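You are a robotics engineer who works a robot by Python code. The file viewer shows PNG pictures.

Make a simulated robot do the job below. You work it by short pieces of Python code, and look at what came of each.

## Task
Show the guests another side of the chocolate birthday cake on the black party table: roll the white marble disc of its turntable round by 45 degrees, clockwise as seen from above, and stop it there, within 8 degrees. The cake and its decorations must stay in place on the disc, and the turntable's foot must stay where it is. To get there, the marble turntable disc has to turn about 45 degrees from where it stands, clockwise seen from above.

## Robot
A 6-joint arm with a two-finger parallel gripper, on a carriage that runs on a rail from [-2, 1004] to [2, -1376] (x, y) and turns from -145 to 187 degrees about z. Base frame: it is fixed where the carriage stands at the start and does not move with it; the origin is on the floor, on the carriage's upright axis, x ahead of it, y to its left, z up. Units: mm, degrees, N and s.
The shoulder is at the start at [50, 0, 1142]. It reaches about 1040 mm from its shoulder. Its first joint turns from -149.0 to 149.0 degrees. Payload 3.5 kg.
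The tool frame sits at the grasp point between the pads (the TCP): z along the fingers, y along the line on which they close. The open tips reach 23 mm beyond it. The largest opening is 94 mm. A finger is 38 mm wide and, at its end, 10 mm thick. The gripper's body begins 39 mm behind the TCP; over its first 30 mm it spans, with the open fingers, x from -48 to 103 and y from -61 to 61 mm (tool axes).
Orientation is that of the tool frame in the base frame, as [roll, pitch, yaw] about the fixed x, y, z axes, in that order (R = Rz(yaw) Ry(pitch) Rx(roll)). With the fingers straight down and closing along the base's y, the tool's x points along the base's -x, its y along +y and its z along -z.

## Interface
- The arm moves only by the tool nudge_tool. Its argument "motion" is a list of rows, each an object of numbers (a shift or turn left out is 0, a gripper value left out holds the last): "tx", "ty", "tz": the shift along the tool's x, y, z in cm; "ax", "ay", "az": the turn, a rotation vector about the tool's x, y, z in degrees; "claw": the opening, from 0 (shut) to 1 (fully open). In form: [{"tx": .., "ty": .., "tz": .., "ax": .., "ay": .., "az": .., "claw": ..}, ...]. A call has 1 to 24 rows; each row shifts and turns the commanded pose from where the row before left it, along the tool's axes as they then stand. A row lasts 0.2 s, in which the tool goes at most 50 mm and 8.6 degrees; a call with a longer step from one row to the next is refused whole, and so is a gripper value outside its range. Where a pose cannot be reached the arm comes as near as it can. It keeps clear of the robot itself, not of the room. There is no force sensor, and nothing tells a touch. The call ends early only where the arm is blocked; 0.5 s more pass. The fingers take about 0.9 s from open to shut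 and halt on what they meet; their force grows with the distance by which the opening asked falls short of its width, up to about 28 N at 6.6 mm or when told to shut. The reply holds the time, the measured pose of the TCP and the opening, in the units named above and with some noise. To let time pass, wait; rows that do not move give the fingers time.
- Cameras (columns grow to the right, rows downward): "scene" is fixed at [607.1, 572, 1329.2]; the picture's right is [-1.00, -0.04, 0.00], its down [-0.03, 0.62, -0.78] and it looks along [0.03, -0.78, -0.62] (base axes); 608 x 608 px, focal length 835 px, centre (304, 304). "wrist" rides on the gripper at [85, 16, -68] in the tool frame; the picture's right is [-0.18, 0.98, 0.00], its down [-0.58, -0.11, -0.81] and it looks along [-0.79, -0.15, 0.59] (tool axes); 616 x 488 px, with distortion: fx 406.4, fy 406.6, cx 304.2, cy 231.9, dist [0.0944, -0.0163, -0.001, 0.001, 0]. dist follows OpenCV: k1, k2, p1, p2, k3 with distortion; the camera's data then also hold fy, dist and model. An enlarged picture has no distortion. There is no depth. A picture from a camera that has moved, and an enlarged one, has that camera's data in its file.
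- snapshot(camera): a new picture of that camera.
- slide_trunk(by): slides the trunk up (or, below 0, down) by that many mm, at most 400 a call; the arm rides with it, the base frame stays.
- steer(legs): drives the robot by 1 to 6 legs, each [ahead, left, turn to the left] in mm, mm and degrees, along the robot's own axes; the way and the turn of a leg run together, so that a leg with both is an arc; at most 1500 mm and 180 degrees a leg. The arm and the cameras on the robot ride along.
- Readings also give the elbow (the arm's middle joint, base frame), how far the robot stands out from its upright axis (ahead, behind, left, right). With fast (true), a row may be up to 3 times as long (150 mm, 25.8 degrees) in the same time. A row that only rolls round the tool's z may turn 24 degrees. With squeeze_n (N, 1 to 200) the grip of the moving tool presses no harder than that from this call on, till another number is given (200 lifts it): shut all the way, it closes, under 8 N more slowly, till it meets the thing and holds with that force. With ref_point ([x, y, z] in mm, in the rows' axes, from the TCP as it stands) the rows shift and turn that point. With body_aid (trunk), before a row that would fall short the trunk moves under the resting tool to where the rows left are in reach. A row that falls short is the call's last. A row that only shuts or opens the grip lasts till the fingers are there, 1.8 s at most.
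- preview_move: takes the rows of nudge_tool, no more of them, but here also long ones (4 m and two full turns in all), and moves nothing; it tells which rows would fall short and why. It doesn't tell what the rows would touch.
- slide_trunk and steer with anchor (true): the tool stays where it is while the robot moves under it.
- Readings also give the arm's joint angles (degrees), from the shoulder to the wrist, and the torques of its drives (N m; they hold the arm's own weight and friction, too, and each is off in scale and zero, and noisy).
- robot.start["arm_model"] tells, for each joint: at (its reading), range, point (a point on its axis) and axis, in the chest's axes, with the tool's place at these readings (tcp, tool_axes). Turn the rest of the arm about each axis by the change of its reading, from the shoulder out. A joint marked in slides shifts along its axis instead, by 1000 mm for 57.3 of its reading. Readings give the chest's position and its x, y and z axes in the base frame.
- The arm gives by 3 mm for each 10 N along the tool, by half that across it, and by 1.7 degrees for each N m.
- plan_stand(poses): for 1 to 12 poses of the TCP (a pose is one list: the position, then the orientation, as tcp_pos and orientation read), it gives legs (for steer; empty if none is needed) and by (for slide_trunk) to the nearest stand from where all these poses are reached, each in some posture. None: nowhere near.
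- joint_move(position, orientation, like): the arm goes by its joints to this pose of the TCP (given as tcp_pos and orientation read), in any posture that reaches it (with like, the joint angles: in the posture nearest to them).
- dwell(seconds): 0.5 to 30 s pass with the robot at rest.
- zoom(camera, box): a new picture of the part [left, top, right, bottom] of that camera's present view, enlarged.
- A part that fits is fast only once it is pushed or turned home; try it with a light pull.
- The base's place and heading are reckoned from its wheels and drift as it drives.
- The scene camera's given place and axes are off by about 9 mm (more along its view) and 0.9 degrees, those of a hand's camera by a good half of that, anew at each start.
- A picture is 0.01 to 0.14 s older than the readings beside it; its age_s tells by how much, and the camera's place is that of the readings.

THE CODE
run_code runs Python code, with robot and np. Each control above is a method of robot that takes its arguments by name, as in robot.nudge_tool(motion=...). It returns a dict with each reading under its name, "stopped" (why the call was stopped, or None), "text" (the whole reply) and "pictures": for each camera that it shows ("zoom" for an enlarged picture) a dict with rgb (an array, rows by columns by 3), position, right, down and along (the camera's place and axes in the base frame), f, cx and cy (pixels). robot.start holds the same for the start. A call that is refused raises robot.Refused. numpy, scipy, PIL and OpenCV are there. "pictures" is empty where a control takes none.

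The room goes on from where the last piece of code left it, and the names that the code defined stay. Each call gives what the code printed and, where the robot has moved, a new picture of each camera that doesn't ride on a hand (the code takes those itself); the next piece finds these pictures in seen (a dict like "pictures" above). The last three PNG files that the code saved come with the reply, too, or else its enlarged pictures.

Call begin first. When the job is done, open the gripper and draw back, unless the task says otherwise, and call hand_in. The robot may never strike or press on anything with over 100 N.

Request:
begin()

```text
The code runs in /workdir/runs/start0.
t: 0.0
tcp_pos: [569.9, -257.5, 970.6]
orientation: [-180.0, 0.0, 179.9]
width: 94.1
joint angles: [26.3, 0.0, 5.1, 5.3, 0.0, -90.0, -26.3]
joint torques: [0.09, 0.06, 0.0, -0.12, -0.02, -0.03, 0.0]
elbow: [482.4, -214.6, 1141.8]
trunk travel left (down, up): [-667.0, 303.0]
robot x, y, heading: [2.3, 1.7, -0.1]
stands out: [620.0, 287.0, 1214.0, 1586.0]
chest position: [1.3, -1.2, 1142.3]
chest axes: [[1.0, 0.0, 0.0], [0.0, 1.0, 0.0], [0.0, 0.0, 1.0]]
at 0 s; pictures: scene
```

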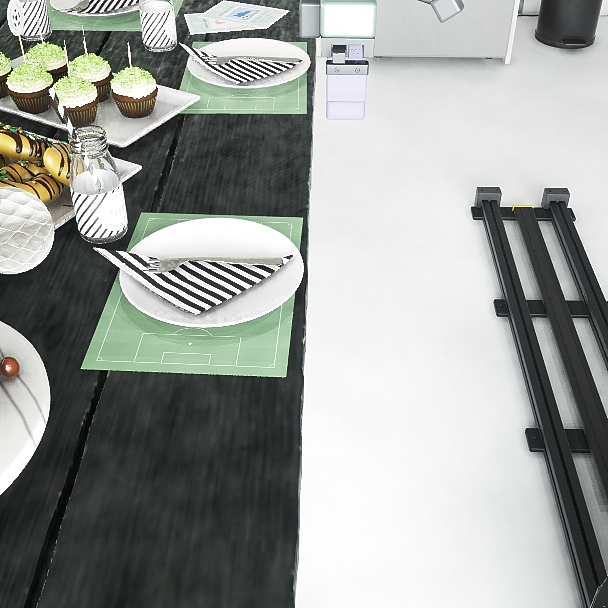

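```python
import json
s=robot.start
for k,v in s.items():
    if k not in('pictures',): print(k, v)
from PIL import Image
def save(p,name):
    Image.fromarray(p['rgb']).save(name)
r=robot.snapshot(camera='wrist')
p=r['pictures']['wrist']
print({k:v for k,v in p.items() if k!='rgb'})
save(p,'w0.png')
print({k:v for k,v in s['pictures']['scene'].items() if k!='rgb'})
```

```text
stopped None
text t: 0.0
tcp_pos: [569.9, -257.5, 970.6]
orientation: [-180.0, 0.0, 179.9]
width: 94.1
joint angles: [26.3, 0.0, 5.1, 5.3, 0.0, -90.0, -26.3]
joint torques: [0.09, 0.06, 0.0, -0.12, -0.02, -0.03, 0.0]
elbow: [482.4, -214.6, 1141.8]
trunk travel left (down, up): [-667.0, 303.0]
robot x, y, heading: [2.3, 1.7, -0.1]
stands out: [620.0, 287.0, 1214.0, 1586.0]
chest position: [1.3, -1.2, 1142.3]
chest axes: [[1.0, 0.0, 0.0], [0.0, 1.0, 0.0], [0.0, 0.0, 1.0]]
t 0.0
tcp_pos [569.9, -257.5, 970.6]
orientation [-180.0, 0.0, 179.9]
width 94.1
joint angles [26.3, 0.0, 5.1, 5.3, 0.0, -90.0, -26.3]
joint torques [0.09, 0.06, 0.0, -0.12, -0.02, -0.03, 0.0]
elbow [482.4, -214.6, 1141.8]
trunk travel left (down, up) [-667.0, 303.0]
robot x, y, heading [2.3, 1.7, -0.1]
stands out [620.0, 287.0, 1214.0, 1586.0]
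chest position [1.3, -1.2, 1142.3]
chest axes [[1.0, 0.0, 0.0], [0.0, 1.0, 0.0], [0.0, 0.0, 1.0]]
arm_model {'at': [26.33, 0.0, 5.06, 5.32, 0.0, -90.0, -26.33], 'range': [[-147.0, 147.0], [0.0, 0.0], [0.0, 14.0], [0.0, 14.0], [-164.0, 164.0], [-115.0, 115.0], [-172.0, 172.0]], 'point': [[50.0, 0.0, -110.0], [50.0, 0.0, 0.0], [380.1, -163.3, 0.0], [481.3, -213.4, 0.0], [481.3, -213.4, 0.0], [570.9, -257.8, 0.0], [570.9, -257.8, -65.0]], 'axis': [[0.0, 0.0, -1.0], [0.0, 0.0, 0.0], [0.8963, -0.4435, 0.0], [0.8963, -0.4435, 0.0], [0.8963, -0.4435, 0.0], [-0.4435, -0.8963, 0.0001], [-0.0001, -0.0001, -1.0]], 'slides': [False, False, True, True, False, False, False], 'tcp': [570.9, -257.8, -172.0], 'tool_axes': [[-1.0, 0.0, 0.0001], [0.0, 1.0, -0.0001], [-0.0001, -0.0001, -1.0]]}
{'position': array([ 484.3, -241.7, 1038.1]), 'right': array([1.835e-01, 9.830e-01, 2.000e-04]), 'down': array([ 0.5824, -0.109 ,  0.8056]), 'along': array([ 0.792 , -0.1477, -0.5925]), 'f': 406.4, 'cx': 304.2, 'cy': 231.9, 'fy': 406.6, 'dist': array([ 0.0944, -0.0163, -0.001 ,  0.001 ,  0.    ]), 'model': 'radial', 'age_s': 0.041}
{'position': array([ 607.1,  572. , 1329.2]), 'right': array([-0.9992, -0.0411,  0.    ]), 'down': array([-0.0255,  0.6199, -0.7843]), 'along': array([ 0.0322, -0.7836, -0.6204]), 'f': 835.2, 'cx': 304.0, 'cy': 304.0, 'age_s': 0.038}
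at 0 s; pictures: w0.png
```

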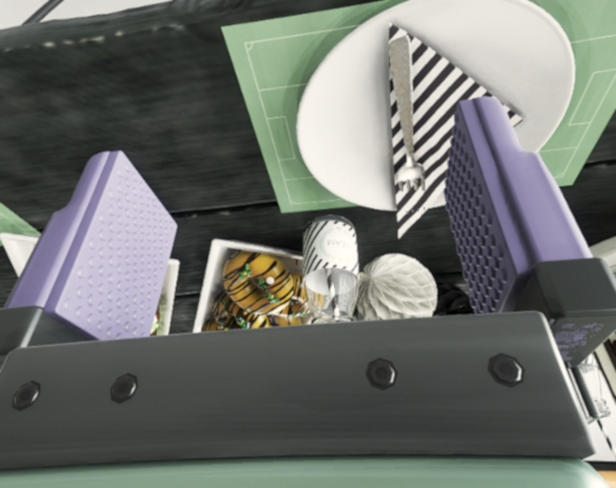

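```python
from scipy.spatial.transform import Rotation as Rot
import cv2, time
def Rm(o): return Rot.from_euler('xyz',o,degrees=True).as_matrix()
state={}
def upd(r):
    state['pos']=np.array(r['tcp_pos'],float); state['R']=Rm(r['orientation']); state['r']=r
    return r
def brief(r):
    print('t',r['t'],'stopped',r['stopped'],'pos',r['tcp_pos'],'ori',r['orientation'],'w',r['width'],'\n  q',r['joint angles'],'tq',r['joint torques'],'trunk',r['trunk travel left (down, up)'],'base',r['robot x, y, heading'])
def rows_to(p0,R0,p1,R1,step=30,astep=6,claw=None):
    p1=np.array(p1,float)
    rv=Rot.from_matrix(R0.T@R1).as_rotvec()
    n=int(max(1,np.ceil(np.linalg.norm(p1-p0)/step),np.ceil(np.degrees(np.linalg.norm(rv))/astep)))
    rows=[];R=R0.copy()
    for i in range(n):
        d=R.T@((p1-p0)/n)/10
        a=np.degrees(rv/n)
        row=dict(tx=float(d[0]),ty=float(d[1]),tz=float(d[2]),ax=float(a[0]),ay=float(a[1]),az=float(a[2]))
        if claw is not None: row['claw']=claw
        rows.append(row)
        R=R@Rot.from_rotvec(rv/n).as_matrix()
    return rows
def goto(p1,R1=None,step=30,astep=6,claw=None,**kw):
    if R1 is None: R1=state['R']
    rows=rows_to(state['pos'],state['R'],p1,R1,step,astep,claw)
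    for i in range(0,len(rows),24):
        r=upd(robot.nudge_tool(motion=rows[i:i+24],**kw))
        if r['stopped']: break
    brief(r)
    return r
pics={}
def snap(name,cam='wrist'):
    r=robot.snapshot(camera=cam); p=r['pictures'][cam]; pics[name]=p; save(p,name+'.png'); return p
def zoom(name,box,cam='wrist'):
    r=robot.zoom(camera=cam,box=box); p=r['pictures']['zoom']; pics[name]=p; save(p,name+'.png'); return p
def ray(p,u,v):
    if 'dist' in p and p['dist'] is not None:
        K=np.array([[p['f'],0,p['cx']],[0,p.get('fy',p['f']),p['cy']],[0,0,1]])
        x,y=cv2.undistortPoints(np.array([[[u,v]]],float),K,np.array(p['dist'],float))[0,0]
    else:
        x=(u-p['cx'])/p['f']; y=(v-p['cy'])/p.get('fy',p['f'])
    d=np.array(p['along'])+x*np.array(p['right'])+y*np.array(p['down'])
    return np.array(p['position'],float),d/np.linalg.norm(d)
def atz(p,u,v,z):
    o,d=ray(p,u,v); return o+d*(z-o[2])/d[2]
def proj(p,X):
    X=np.atleast_2d(np.array(X,float))-np.array(p['position'])
    c=np.stack([X@np.array(p['right']),X@np.array(p['down']),X@np.array(p['along'])],1)
    K=np.array([[p['f'],0,p['cx']],[0,p.get('fy',p['f']),p['cy']],[0,0,1]])
    dist=np.array(p['dist'],float) if 'dist' in p and p['dist'] is not None else np.zeros(5)
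    return cv2.projectPoints(c,np.zeros(3),np.zeros(3),K,dist)[0][:,0]
def tri(obs):
    A=np.zeros((3,3));b=np.zeros(3);rs=[]
    for n,u,v in obs:
        o,d=ray(pics[n],u,v);M=np.eye(3)-np.outer(d,d);A+=M;b+=M@o;rs.append((o,M))
    X=np.linalg.solve(A,b)
    return X,[round(float(np.linalg.norm(M@(X-o))),1) for o,M in rs]
pics['w0']=p; pics['s0']=s['pictures']['scene']
r=upd(robot.slide_trunk(by=200)); brief(r)
Rdown=Rm([180,0,180])
goto([570,100,state['pos'][2]],Rdown)
snap('w1')
```

```text
t 2.8 stopped None pos [571.6, -258.0, 1171.2] ori [-180.0, 0.0, 179.9] w 94.1 
  q [26.3, 0.0, 5.1, 5.3, 0.0, -90.0, -26.3] tq [0.32, 0.08, -0.46, -0.35, -0.03, -0.03, 0.0] trunk [-867.0, 103.0] base [2.3, 1.7, -0.1]
t 5.7 stopped None pos [568.4, 102.5, 1170.0] ori [-179.9, 0.0, 179.9] w 94.1 
  q [-11.2, 0.0, 3.5, 3.8, -0.1, -90.0, 11.2] tq [0.71, 0.03, 0.1, -0.39, 0.05, 0.01, -0.04] trunk [-867.0, 103.0] base [2.3, 1.7, -0.1]
at 6 s; pictures: scene, w1.png
```

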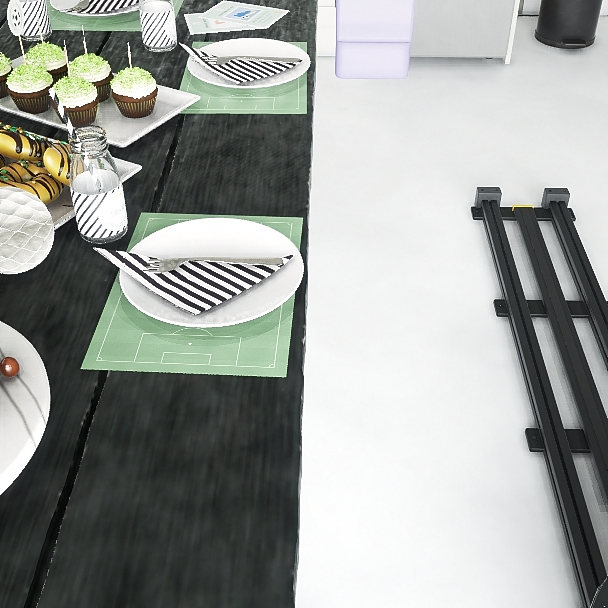

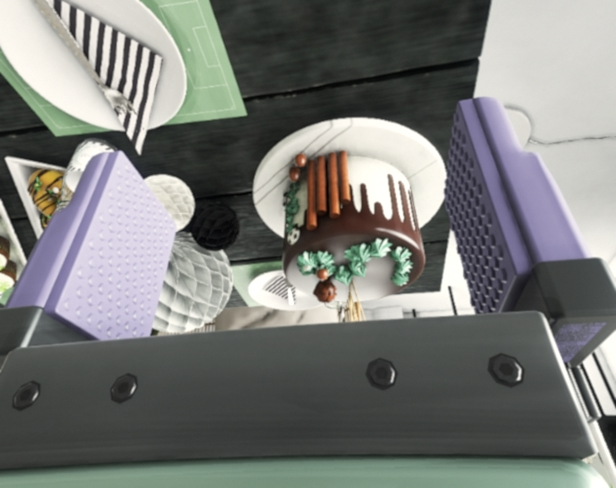

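```python
z=zoom('z1',[230,100,470,340]); print({k:v for k,v in z.items() if k!='rgb'}, z['rgb'].shape)
Image.fromarray(z['rgb'][::-1,::-1]).save('z1r.png')
z=zoom('sz0',[0,300,200,500],'scene'); print({k:v for k,v in z.items() if k!='rgb'})
```

```text
{'position': array([ 483. ,  118.8, 1238.2]), 'right': array([1.840e-01, 9.829e-01, 4.000e-04]), 'down': array([ 0.5807, -0.1091,  0.8068]), 'along': array([ 0.793 , -0.1482, -0.5909]), 'f': 834.2, 'cx': 216.4, 'cy': 267.4, 'age_s': 0.024} (488, 616, 3)
{'position': array([ 607.1,  572. , 1329.2]), 'right': array([-0.9992, -0.0411,  0.    ]), 'down': array([-0.0255,  0.6199, -0.7843]), 'along': array([ 0.0322, -0.7836, -0.6204]), 'f': 2539.1, 'cx': 924.2, 'cy': 12.2, 'age_s': 0.088}
at 6 s; pictures: z1.png, z1r.png, sz0.png
```

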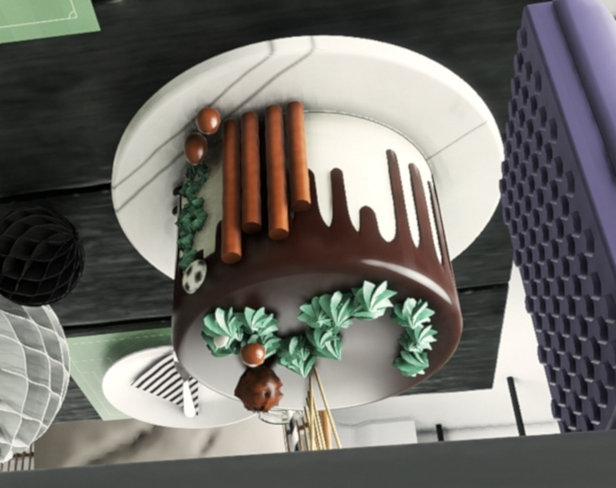

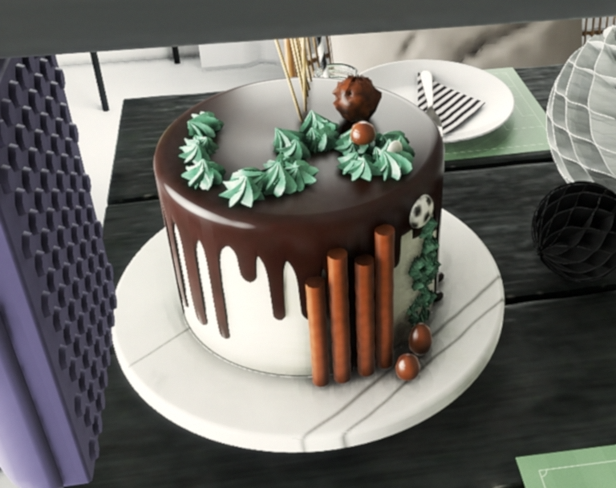

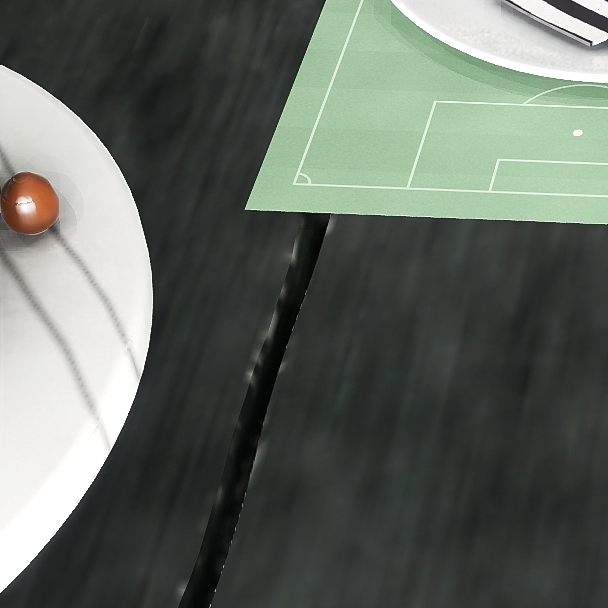

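```python
print('ball',tri([('z1',208,120),('sz0',30,203)]))
print('mat corner',tri([('w1',247,115),('s0',80,369)]), tri([('w0',282,213),('s0',141,213)]))
goto([570,280,1170],Rm([180,0,160]))
snap('w2'); 
z=zoom('z2',[200,80,480,320]);Image.fromarray(z['rgb'][::-1,::-1]).save('z2r.png')
```

```text
ball (array([886.6430188 ,  36.29240417, 818.50327762]), [7.4, 7.4])
mat corner (array([852.57115977, -37.10345659, 748.43424387]), [8.7, 8.7]) (array([ 851.4880141 , -338.88667704,  742.5794499 ]), [8.9, 8.9])
t 7.5 stopped None pos [570.9, 276.3, 1170.0] ori [179.9, -0.1, 160.4] w 94.1 
  q [-28.0, 0.0, 5.3, 5.6, 0.1, -90.0, 47.6] tq [0.78, 0.1, -0.37, -0.32, 0.06, 0.06, -0.04] trunk [-867.0, 103.0] base [2.3, 1.7, -0.1]
at 8 s; pictures: scene, w2.png, z2.png, z2r.png
```

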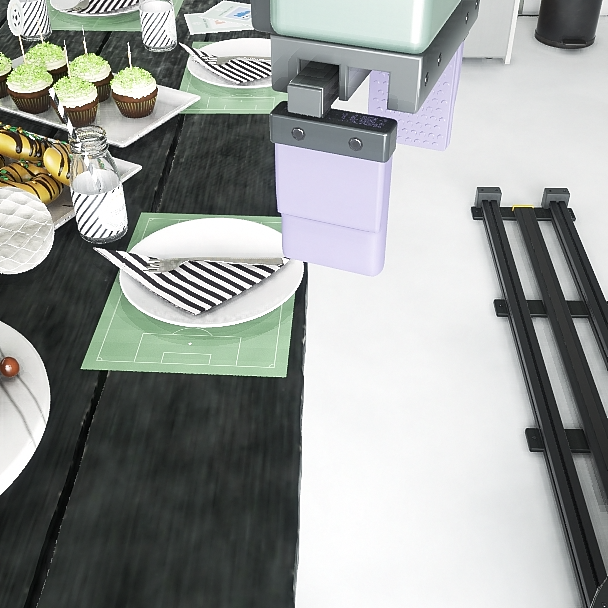

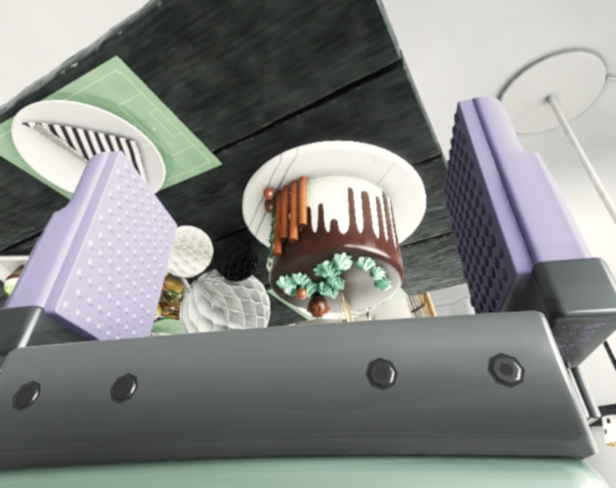

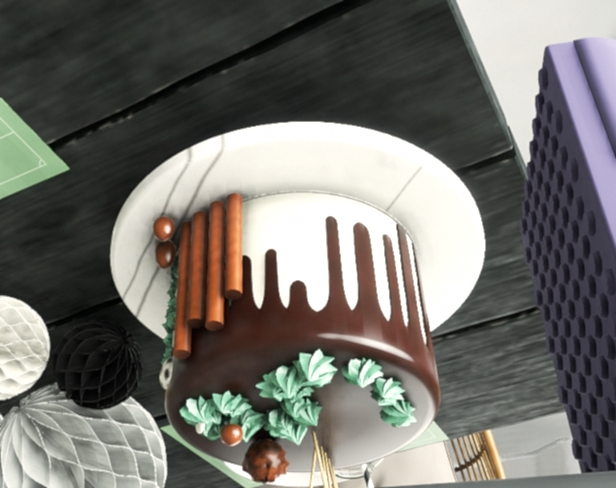

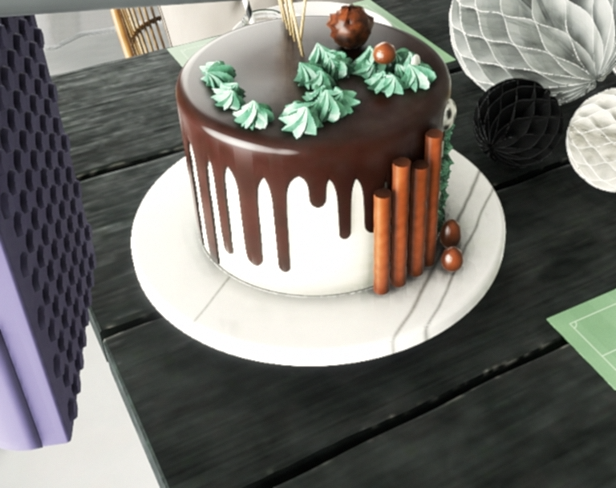

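```python
print('ball',tri([('z1',208,120),('z2',163,228)]))
print('ball2',tri([('z1',196,149),('z2',165,254)]))
print('topball',tri([('z1',253,353),('z2',232,435)]))
print('mat corner',tri([('w1',247,115),('w2',222,164)]))
print('vein',tri([('z1',488,122),('z2',421,168)]))
print('vein2',tri([('z1',274,52),('z2',190,160)]))
for u,v in [(312,60),(308,200),(302,400),(296,600)]:
    print(atz(pics['s0'],u,v,745))
print(atz(pics['w2'],380,0,745),atz(pics['w2'],440,152,745),atz(pics['w2'],150,5,745),atz(pics['w2'],5,103,745))
def Rtool(yaw,tilt,roll=0):
    # tool pointing down, tilted forward by tilt toward heading yaw, rolled about own z
    return Rot.from_euler('z',yaw,degrees=True).as_matrix()@Rot.from_euler('y',-tilt,degrees=True).as_matrix()@Rdown@Rot.from_euler('z',roll,degrees=True).as_matrix()
print(Rtool(0,30))
rows=rows_to(state['pos'],state['R'],[560,100,1170],Rtool(10,25),step=1000,astep=100)
rows+=rows_to(np.array([560,100,1170.]),Rtool(10,25),[560,100,850],Rtool(10,25),step=100,astep=100)
print(robot.preview_move(motion=rows)['text'])
```

```text
ball (array([869.42438399,  40.83026865, 825.5892878 ]), [0.7, 0.7])
ball2 (array([891.07999144,  28.14045778, 829.60774027]), [0.6, 0.6])
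topball (array([943.65042111,  56.57667601, 966.53137463]), [0.2, 0.2])
mat corner (array([834.96104252, -30.01816   , 757.42205007]), [0.6, 0.6])
vein (array([909.26349664, 227.06221431, 823.15363776]), [0.2, 0.2])
vein2 (array([827.19886395,  91.4186165 , 818.1618451 ]), [0.4, 0.4])
[ 652.01027641 -868.96925056  745.        ]
[ 641.28650314 -390.21960437  745.        ]
[633.13162595 -13.59711649 745.        ]
[628.38646618 205.55196931 745.        ]
[735.86441057 281.40065706 745.        ] [999.83615468 280.11337425 745.        ] [609.78075915  51.07321687 745.        ] [ 607.08107742 -223.62855134  745.        ]
[[-8.66025404e-01  4.48251839e-17  5.00000000e-01]
 [ 1.22464680e-16  1.00000000e+00  1.22464680e-16]
 [-5.00000000e-01  1.67289864e-16 -8.66025404e-01]]
would fall short: row 1, 2, 3, 4, 5 (row 1: the arm can't take that pose from this posture; short by 107.0 mm and 23.0 degrees; no clear posture reaches the last pose from here; with body_aid the robot looks for a place from which the rows are in reach)
at 8 s; pictures: scene
```

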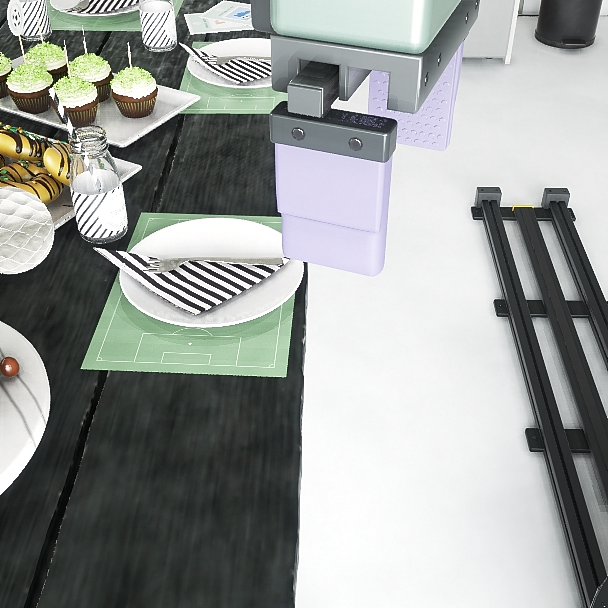

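```python
def pv(poses,step=30,astep=6,show=True):
    p0,R0=state['pos'],state['R'];rows=[]
    for p1,R1 in poses:
        rows+=rows_to(p0,R0,p1,R1,step,astep); p0,R0=np.array(p1,float),R1
    t=robot.preview_move(motion=rows)['text']
    if show: print(len(rows),t)
    return t
P=state['pos'].copy();R=state['R'].copy()
pv([(P+[0,0,-20],R)])
pv([(P+[0,0,-40],R)],step=10)
pv([(P+[0,0,-100],R)],step=10)
pv([(P+[0,0,60],R)],step=10)
pv([([560,100,1170],Rtool(10,0))])
pv([([560,100,1170],Rtool(10,25))])
pv([([560,100,1186],Rtool(10,25))])
pv([([600,100,1186],Rtool(10,25))])
pv([([650,100,1256],Rtool(10,60))])
```

```text
1 would fall short: row 1 (row 1: the arm can't take that pose from this posture; short by 20.0 mm and 0.0 degrees; no clear posture reaches the last pose from here; with body_aid the robot looks for a place from which the rows are in reach)
4 would fall short: row 1, 2, 3, 4 (row 1: the arm can't take that pose from this posture; short by 10.0 mm and 0.0 degrees; no clear posture reaches the last pose from here; with body_aid the robot looks for a place from which the rows are in reach)
10 would fall short: row 1, 2, 3, 4, 5, 6, 7, 8, 9, 10 (row 1: the arm can't take that pose from this posture; short by 10.0 mm and 0.0 degrees; the last pose is in reach with the trunk moved by -100.0 mm; with body_aid the robot looks for a place from which the rows are in reach)
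6 would fall short: row 1, 2, 3, 4, 5, 6 (row 1: the arm can't take that pose from this posture; short by 10.0 mm and 0.0 degrees; no clear posture reaches the last pose from here; with body_aid the robot looks for a place from which the rows are in reach)
6 every row is in reach
7 would fall short: row 3, 5, 6, 7 (row 3: the arm can't take that pose from this posture; short by 9.0 mm and 2.0 degrees; no clear posture reaches the last pose from here; it does with the tool turned by [-5.0, 30.0, 0.0] degrees about the base axes; with body_aid the robot looks for a place from which the rows are in reach)
7 would fall short: row 2 (row 2: the arm can't take that pose from this posture; short by 26.0 mm and 6.0 degrees; another posture of the arm reaches the last pose; with body_aid the robot looks for a place from which the rows are in reach)
7 would fall short: row 2, 7 (row 2: the arm can't take that pose from this posture; short by 26.0 mm and 6.0 degrees; another posture of the arm reaches the last pose; with body_aid the robot looks for a place from which the rows are in reach)
12 would fall short: row 1, 2, 3, 4, 6, 10, 11, 12 (row 1: the arm can't take that pose from this posture; short by 14.0 mm and 4.0 degrees; another posture of the arm reaches the last pose; with body_aid the robot looks for a place from which the rows are in reach)
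at 8 s; pictures: scene
```

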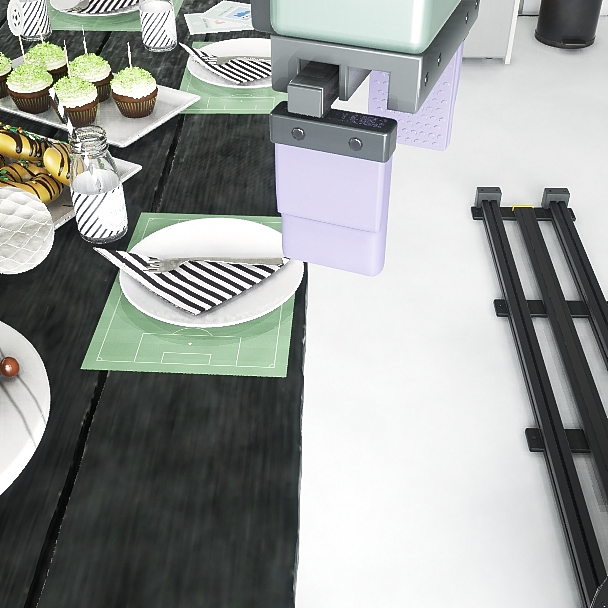

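```python
L=172.0
def rows_from(poses,p0=None,R0=None,claw=None):
    p0=state['pos'] if p0 is None else p0; R0=state['R'] if R0 is None else R0
    rows=[]
    for p1,R1 in poses:
        d=R0.T@(np.array(p1)-p0)/10; a=np.degrees(Rot.from_matrix(R0.T@R1).as_rotvec())
        row=dict(tx=float(d[0]),ty=float(d[1]),tz=float(d[2]),ax=float(a[0]),ay=float(a[1]),az=float(a[2]))
        if claw is not None: row['claw']=claw
        rows.append(row); p0,R0=np.array(p1,float),R1
    return rows
def wposes(xy,R1,step=25,astep=5):
    p0,R0=state['pos'],state['R']
    w0=p0-L*R0[:,2]
    w1=np.array([xy[0]-L*R1[0,2],xy[1]-L*R1[1,2],w0[2]])
    rv=Rot.from_matrix(R0.T@R1).as_rotvec()
    p1=w1+L*R1[:,2]
    n=int(max(1,np.ceil(np.linalg.norm(w1-w0)/step),np.ceil(np.linalg.norm(p1-p0)/step),np.ceil(np.degrees(np.linalg.norm(rv))/astep)))
    out=[]
    for i in range(1,n+1):
        R=R0@Rot.from_rotvec(rv*i/n).as_matrix(); w=w0+(w1-w0)*i/n
        out.append((w+L*R[:,2],R))
    return out
def gow(xy,R1=None,step=25,astep=5,claw=None,dry=False):
    if R1 is None: R1=state['R']
    rows=rows_from(wposes(xy,R1,step,astep),claw=claw)
    for i in range(0,len(rows),24):
        if dry: print(len(rows),robot.preview_move(motion=rows[i:i+24])['text']); return
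        r=upd(robot.nudge_tool(motion=rows[i:i+24]))
        if r['stopped']: break
    brief(r); return r
gow([560,130],Rtool(10,25),dry=True)
```

```text
8 every row is in reach
at 8 s; pictures: scene
```

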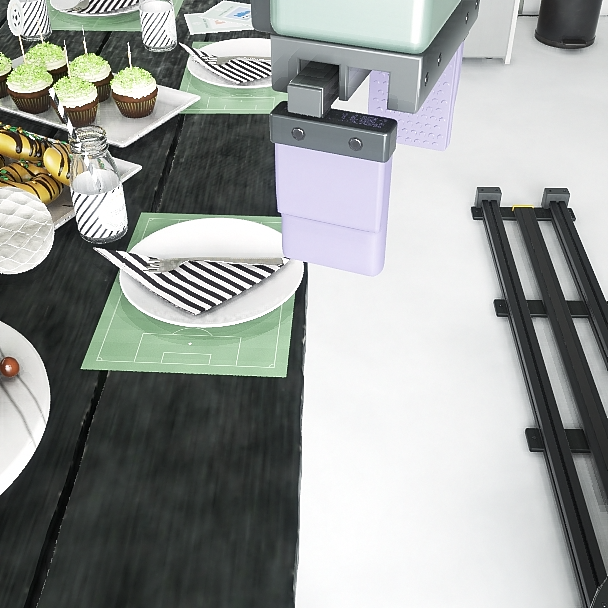

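```python
gow([560,130],Rtool(8,25))
r=upd(robot.slide_trunk(by=-200)); brief(r)
snap('w3')
r=upd(robot.slide_trunk(by=-160)); brief(r)
snap('w4')
z=zoom('z4',[170,120,470,330]);Image.fromarray(z['rgb'][::-1,::-1]).save('z4r.png')
import os; os.remove('z4.png')
```

```text
t 9.6 stopped None pos [558.9, 130.9, 1187.6] ori [179.9, 25.3, -172.2] w 94.1 
  q [-15.4, 0.0, 1.4, 1.6, -3.4, -65.0, 8.4] tq [0.11, 0.1, 0.29, -0.21, -0.05, 0.54, 0.06] trunk [-867.0, 103.0] base [2.3, 1.7, -0.1]
t 12.2 stopped None pos [559.5, 130.9, 985.6] ori [179.9, 25.2, -172.2] w 94.1 
  q [-15.5, 0.0, 1.4, 1.6, -3.5, -65.1, 8.4] tq [0.46, 0.08, -0.21, -0.09, -0.01, 0.48, 0.0] trunk [-667.0, 303.0] base [2.3, 1.7, -0.1]
t 14.4 stopped None pos [559.1, 131.3, 826.8] ori [179.9, 25.2, -172.2] w 94.1 
  q [-15.5, 0.0, 1.4, 1.6, -3.5, -65.1, 8.4] tq [0.24, 0.1, 0.14, -0.03, -0.04, 0.46, 0.01] trunk [-507.0, 463.0] base [2.3, 1.7, -0.1]
at 14 s; pictures: scene, w3.png, w4.png, z4r.png
```

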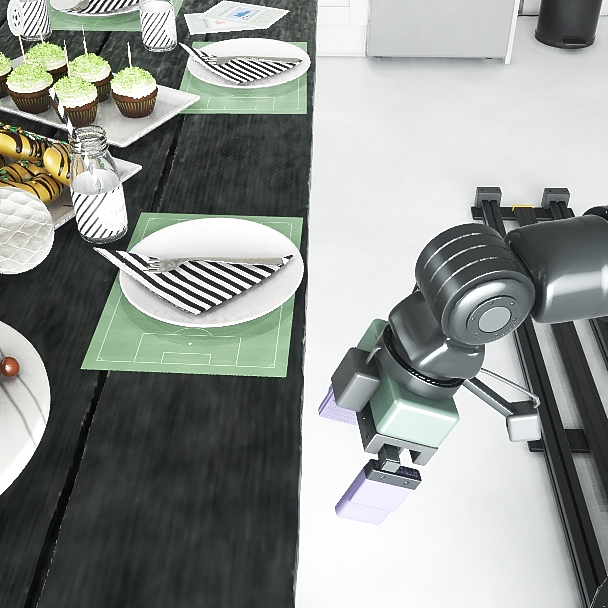

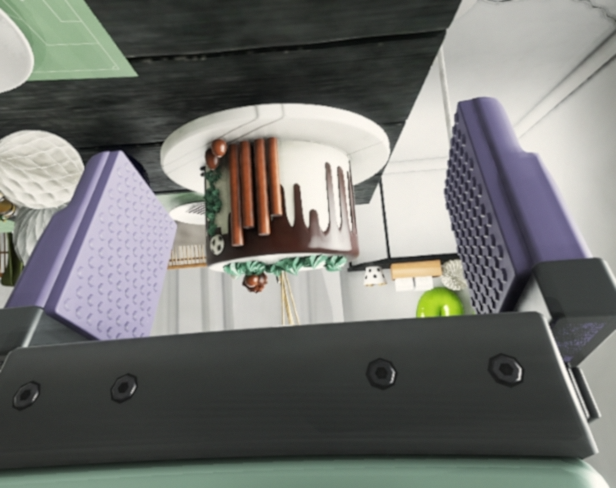

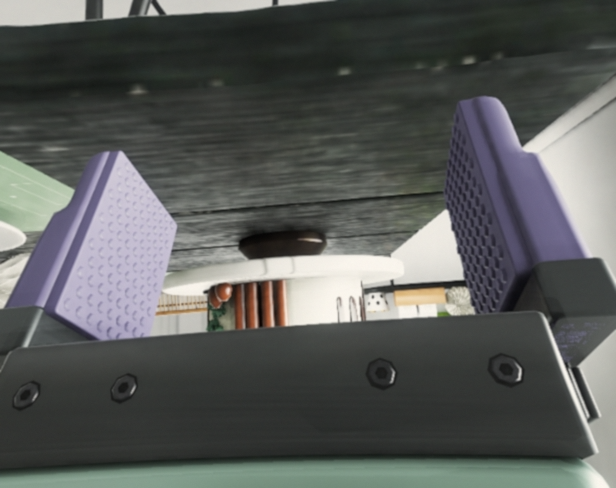

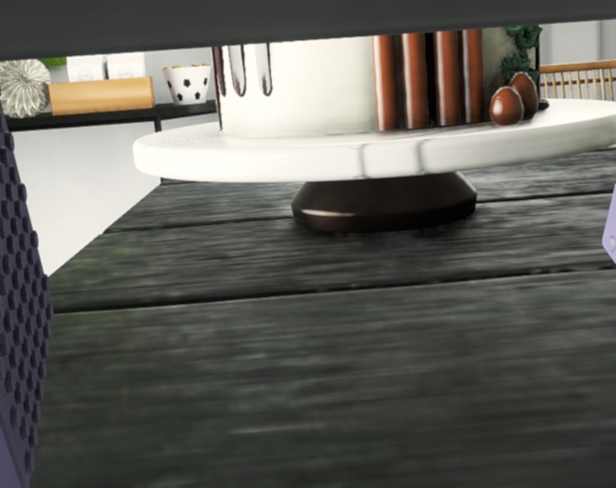

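```python
z=zoom('z4b',[225,215,345,305])
z=zoom('z4c',[320,225,420,305])
z=zoom('z4d',[145,235,245,315])
```

```text
at 14 s; pictures: z4b.png, z4c.png, z4d.png
```

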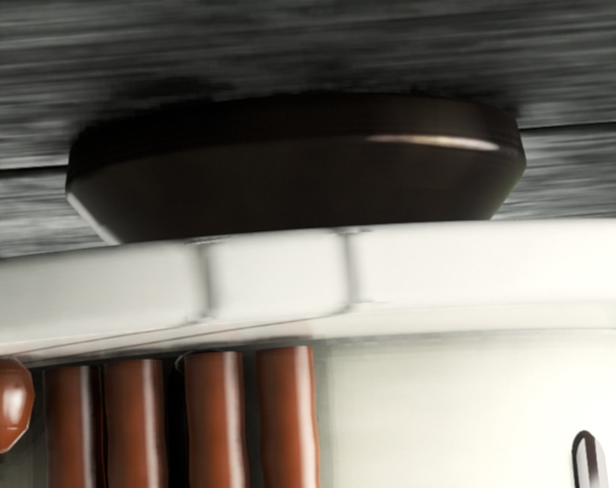

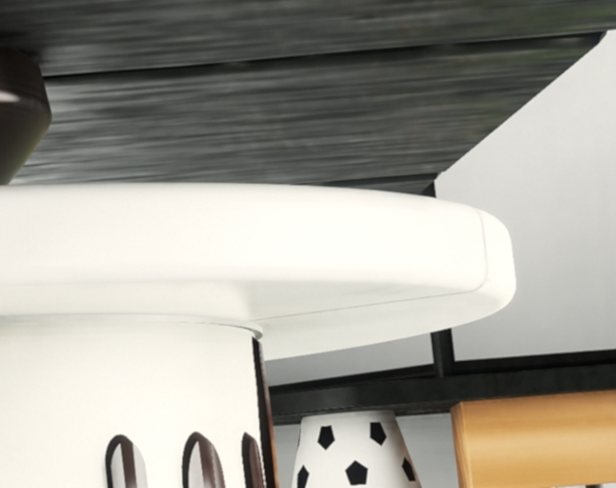

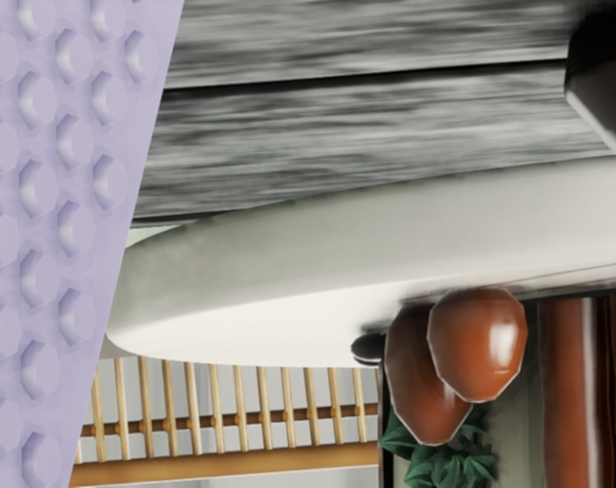

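```python
from scipy.optimize import least_squares
def edge_pts(name,c,angs,thr=130,rmin=5,rmax=300):
    g=cv2.cvtColor(pics[name]['rgb'],cv2.COLOR_RGB2GRAY).astype(np.float32)
    out=[]
    from scipy.ndimage import map_coordinates
    for a in angs:
        t=np.arange(rmin,rmax,0.25);u=c[0]+t*np.cos(np.radians(a));v=c[1]+t*np.sin(np.radians(a))
        val=map_coordinates(g,[v,u],order=1,cval=255)
        out.append((t,u,v,val))
    return out
def disc_hull(p,cx,cy,r,z0,z1):
    a=np.radians(np.arange(0,360,2))
    X=np.concatenate([np.stack([cx+r*np.cos(a),cy+r*np.sin(a),np.full_like(a,z)],1) for z in (z0,z1)])
    return cv2.convexHull(proj(p,X).astype(np.float32))
def auto_edges(name,par,angs,win=12):
    from scipy.ndimage import map_coordinates
    p=pics[name]; g=cv2.cvtColor(p['rgb'],cv2.COLOR_RGB2GRAY).astype(np.float32)
    h=disc_hull(p,*par)[:,0]; c=h.mean(0); out=[]
    for i in range(0,len(h),3):
        q=h[i]; t=h[(i+1)%len(h)]-h[i-1]; n=np.array([t[1],-t[0]]);n/=np.linalg.norm(n)
        if n@(q-c)<0:n=-n
        s_=np.arange(-win,win,0.25);u=q[0]+s_*n[0];v=q[1]+s_*n[1]
        if u.min()<0 or v.min()<0 or u.max()>g.shape[1]-1 or v.max()>g.shape[0]-1: continue
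        val=map_coordinates(g,[v,u],order=1)
        if val[:8].mean()>150 and val[-8:].mean()<90 :
            d=np.convolve(np.gradient(val),np.ones(5)/5,'same');k=np.argmin(d)
            out.append((u[k],v[k]))
    return out
par=[972,108,147,803,820]
for it in range(3):
    E={n:auto_edges(n,par,None,win=w) for n,w in [('z1',14),('z2',14),('w3',8),('z4',12)]}
    def res(x):
        o=[]
        for n,pts in E.items():
            h=disc_hull(pics[n],*x)
            o+=[cv2.pointPolygonTest(h,(float(u),float(v)),True)*600/pics[n]['f'] for u,v in pts]
        return np.array(o)
    f=least_squares(res,par,diff_step=2e-4,loss='soft_l1',f_scale=0.5);par=f.x
    print(par,{n:len(v) for n,v in E.items()},np.std(f.fun))
for n in ['z1','z4','z2']:
    im=pics[n]['rgb'].copy()
    cv2.polylines(im,[np.round(disc_hull(pics[n],*par)).astype(np.int32)],True,(255,0,0),1)
    for u,v in E[n]: cv2.circle(im,(int(u),int(v)),2,(0,255,0),-1)
    Image.fromarray(im).save('o_'+n+'.png')
```

```text
[977.48776209  96.23187867 147.15532151 800.15731496 820.27601241] {'z1': 25, 'z2': 35, 'w3': 19, 'z4': 15} 2.4542708283434282
[978.877371    95.66622721 148.05411723 799.83149558 818.10645248] {'z1': 43, 'z2': 42, 'w3': 30, 'z4': 16} 1.776515758029411
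[978.84380107  95.59885864 148.21531152 799.97321896 817.5666051 ] {'z1': 44, 'z2': 41, 'w3': 33, 'z4': 15} 1.7152590273261785
at 14 s; pictures: o_z1.png, o_z4.png, o_z2.png
```

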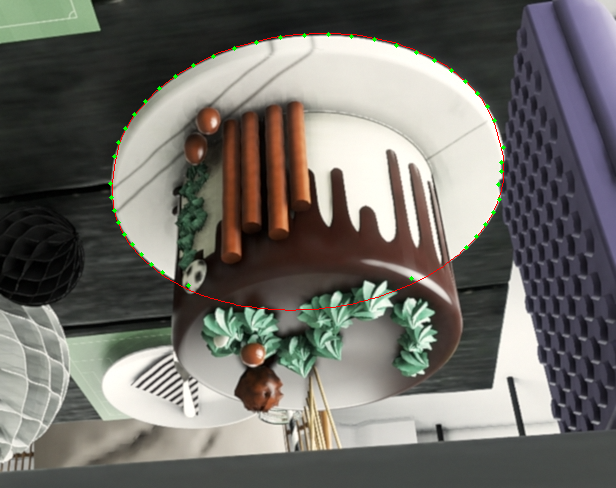

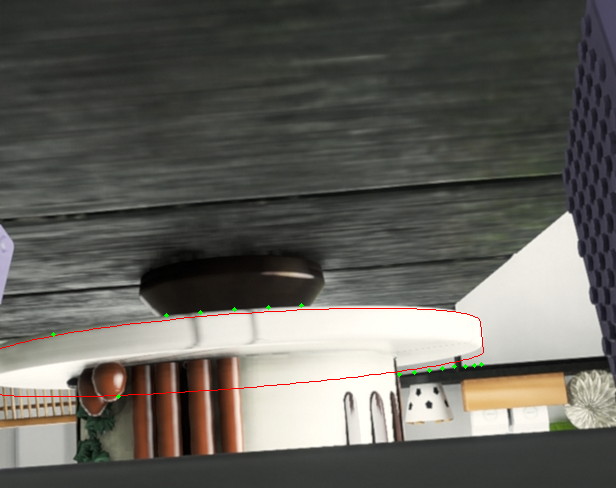

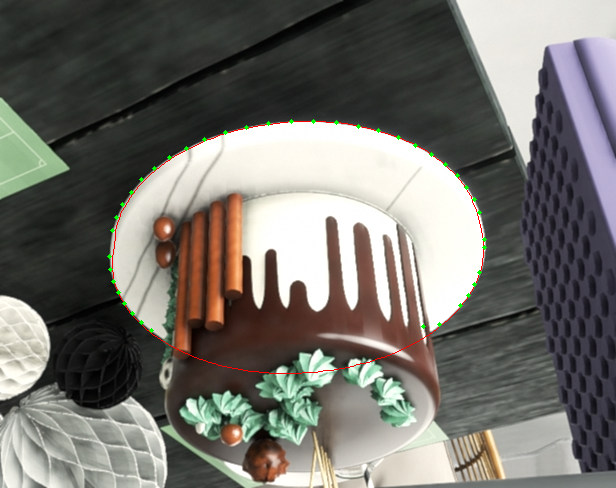

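```python
C=np.array([978.8,95.6]);RD=148.2
def pol(X): return round(float(np.hypot(X[0]-C[0],X[1]-C[1])),1), round(float(np.degrees(np.arctan2(X[1]-C[1],X[0]-C[0]))%360),1)
for nm,uv in [('stick1',(296,102)),('stick4',(231,120)),('cake',(340,112)),('cake',(400,131)),('cake',(428,160))]:
    print(nm,pol(atz(pics['z1'],*uv,817.5)))
o,d=ray(pics['z4b'],300,94); 
for z_ in (750,755,760): print('foot front',atz(pics['z4b'],300,94,z_))
for uv in [(66,190),(526,160)]:
    o,d=ray(pics['z4b'],*uv); t=((C-o[:2])@d[:2])/(d[:2]@d[:2]); X=o+t*d; print('foot side',X,pol(X))
print('stand',atz(pics['w2'],552,97,0))
print('mat',tri([('w1',247,115),('w2',222,164),('w3',138,76)]))
gow([660,130],Rtool(-8,78,90),dry=True)
```

```text
stick1 (106.3, 177.4)
stick4 (106.1, 202.7)
cake (97.4, 160.0)
cake (98.5, 132.0)
cake (98.5, 109.3)
foot front [940.54596401 100.01565839 750.        ]
foot front [916.91353594 101.60734966 755.        ]
foot front [893.28110786 103.19904093 760.        ]
foot side [968.15662355  37.84137    763.5866992 ] (58.7, 259.6)
foot side [976.50010925 153.66351903 764.42748695] (58.1, 92.3)
stand [1705.60112117  608.74228145    0.        ]
mat (array([835.56830199, -30.57714565, 756.45707397]), [0.7, 0.5, 0.2])
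23 every row is in reach
at 14 s; pictures: scene
```

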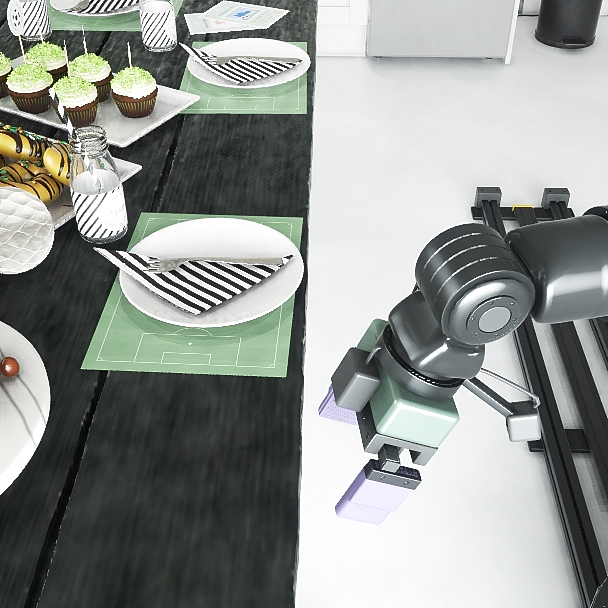

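```python
gow([660,130],Rtool(-8,78,90))
r=upd(robot.nudge_tool(motion=[{'claw':0.5}])); brief(r)
snap('w5'); snap('s5','scene')
```

```text
t 19.4 stopped None pos [660.0, 130.7, 946.1] ori [102.5, 0.1, 82.1] w 94.1 
  q [-19.1, 0.0, 1.9, 2.1, -64.0, -29.6, 157.0] tq [0.0, 0.06, 0.31, 0.03, -0.4, 0.44, 0.06] trunk [-507.0, 463.0] base [2.3, 1.7, -0.1]
t 20.3 stopped None pos [660.1, 130.7, 946.3] ori [102.5, 0.4, 82.0] w 46.5 
  q [-19.1, 0.0, 1.9, 2.1, -64.2, -29.7, 156.8] tq [0.21, 0.08, 0.34, -0.11, -0.37, 0.45, 0.01] trunk [-507.0, 463.0] base [2.3, 1.7, -0.1]
at 20 s; pictures: scene, w5.png, s5.png
```

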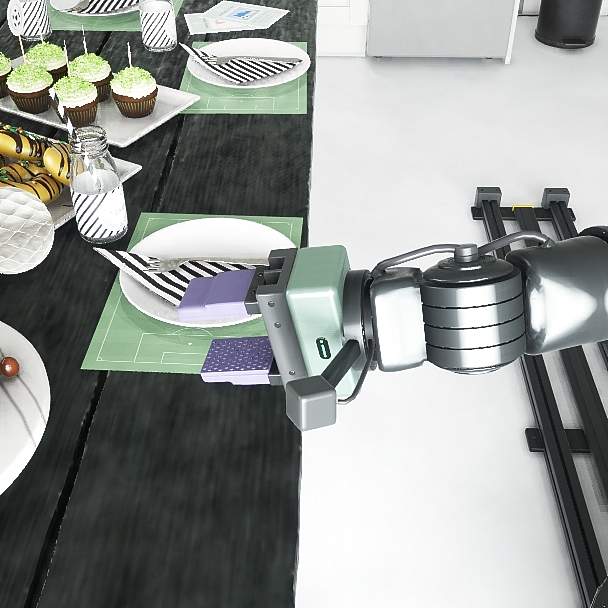

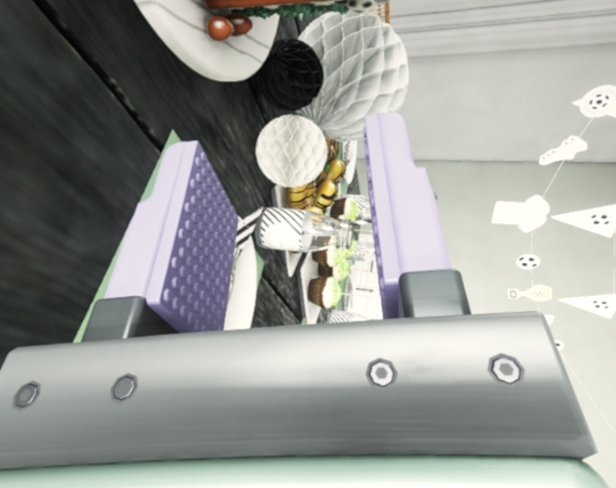

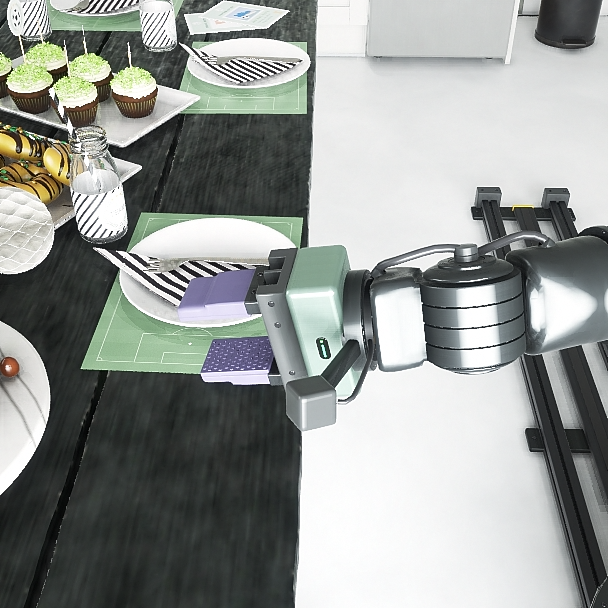

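```python
p=pics['w5'];P=state['pos'];R=state['R']
def tool_ray(p,u,v):
    o,d=ray(p,u,v); return R.T@(o-P),R.T@d
for nm,uv,z_ in [('plateR',(541,312),-39),('plateL',(12,349),-39),('tipUp',(366,118),23),('tipLow',(196,141),23),('tipLow far',(238,217),23)]:
    o,d=tool_ray(p,*uv); print(nm,o+d*(z_-o[2])/d[2])
z=zoom('sz5',[170,220,430,480],'scene')
im=z['rgb'].copy()
def box(im,p,lo,hi,col):
    import itertools
    cs=np.array(list(itertools.product(*zip(lo,hi))),float)
    uv=proj(p,cs@R.T+P)
    for i in range(8):
        for j in range(i+1,8):
            if (cs[i]!=cs[j]).sum()==1: cv2.line(im,tuple(np.round(uv[i]).astype(int)),tuple(np.round(uv[j]).astype(int)),col,1)
box(im,z,(-19,23.2,-25),(19,33.2,23),(255,0,0));box(im,z,(-19,-33.2,-25),(19,-23.2,23),(255,0,0))
box(im,z,(-25,-50,-100),(25,50,-39),(0,0,255))
Image.fromarray(im).save('o5.png')
```

```text
plateR [ 15.55480312  40.93782381 -39.        ]
plateL [ 17.29895747 -54.18039718 -39.        ]
tipUp [ 9.94385198 18.08426794 23.        ]
tipLow [ 10.71728322 -30.92796609  23.        ]
tipLow far [-25.35582496 -30.11999608  23.        ]
at 20 s; pictures: sz5.png, o5.png
```

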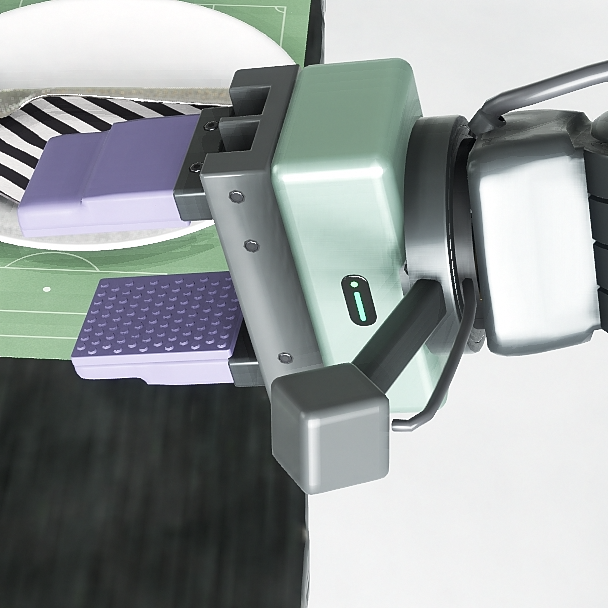

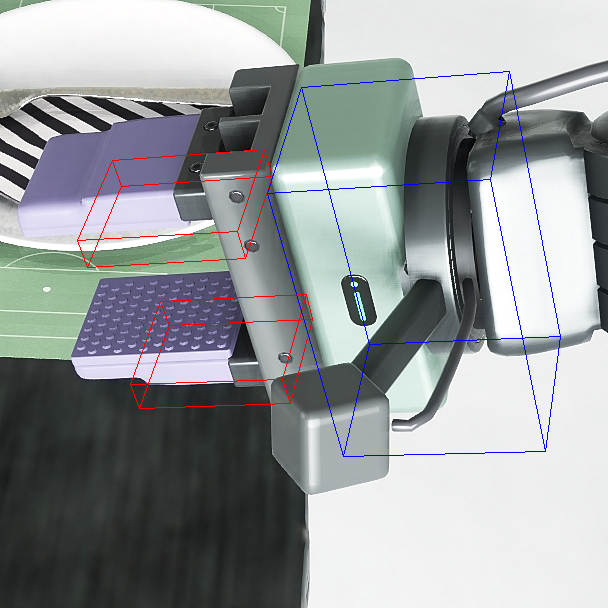

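```python
gow([680,130],Rtool(-40,62,90),claw=1.0,dry=True)
r=upd(robot.nudge_tool(motion=[{'claw':1.0}]))
gow([670,130],Rtool(-20,62,0))
gow([660,110],Rtool(-48,62,-90))
robot.dwell(seconds=0.5)
snap('w6')
gow([660,110],Rtool(0,55,0))
gow([670,90],Rtool(48,62,90))
robot.dwell(seconds=0.5)
snap('w7')
```

```text
8 every row is in reach
t 25.4 stopped None pos [670.3, 128.6, 902.6] ori [-179.8, 62.2, 160.4] w 93.8 
  q [-20.7, 0.0, 3.1, 3.2, -51.0, -47.8, 61.4] tq [0.39, 0.04, 0.21, 0.06, -0.53, 0.41, -0.02] trunk [-507.0, 463.0] base [2.3, 1.7, -0.1]
t 29.0 stopped None pos [659.8, 111.7, 901.5] ori [-118.1, 0.1, -137.8] w 93.8 
  q [-23.8, 0.0, 4.4, 4.5, -60.6, -73.9, -8.7] tq [-0.21, 0.07, -0.12, -0.21, -0.69, 0.23, -0.04] trunk [-507.0, 463.0] base [2.3, 1.7, -0.1]
t 32.9 stopped None pos [660.9, 108.8, 884.3] ori [179.9, 55.1, 179.6] w 93.8 
  q [-13.2, 0.0, 2.3, 2.4, -18.4, -37.1, 22.8] tq [0.48, 0.08, 0.38, 0.05, -0.12, 0.92, -0.03] trunk [-507.0, 463.0] base [2.3, 1.7, -0.1]
t 36.3 stopped None pos [669.3, 88.7, 903.4] ori [118.0, 0.1, 138.2] w 93.8 
  q [2.6, 0.0, 3.3, 3.5, 55.7, -56.0, 20.9] tq [0.57, 0.1, 0.34, 0.1, 0.66, 0.36, 0.0] trunk [-507.0, 463.0] base [2.3, 1.7, -0.1]
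at 37 s; pictures: scene, w6.png, w7.png
```

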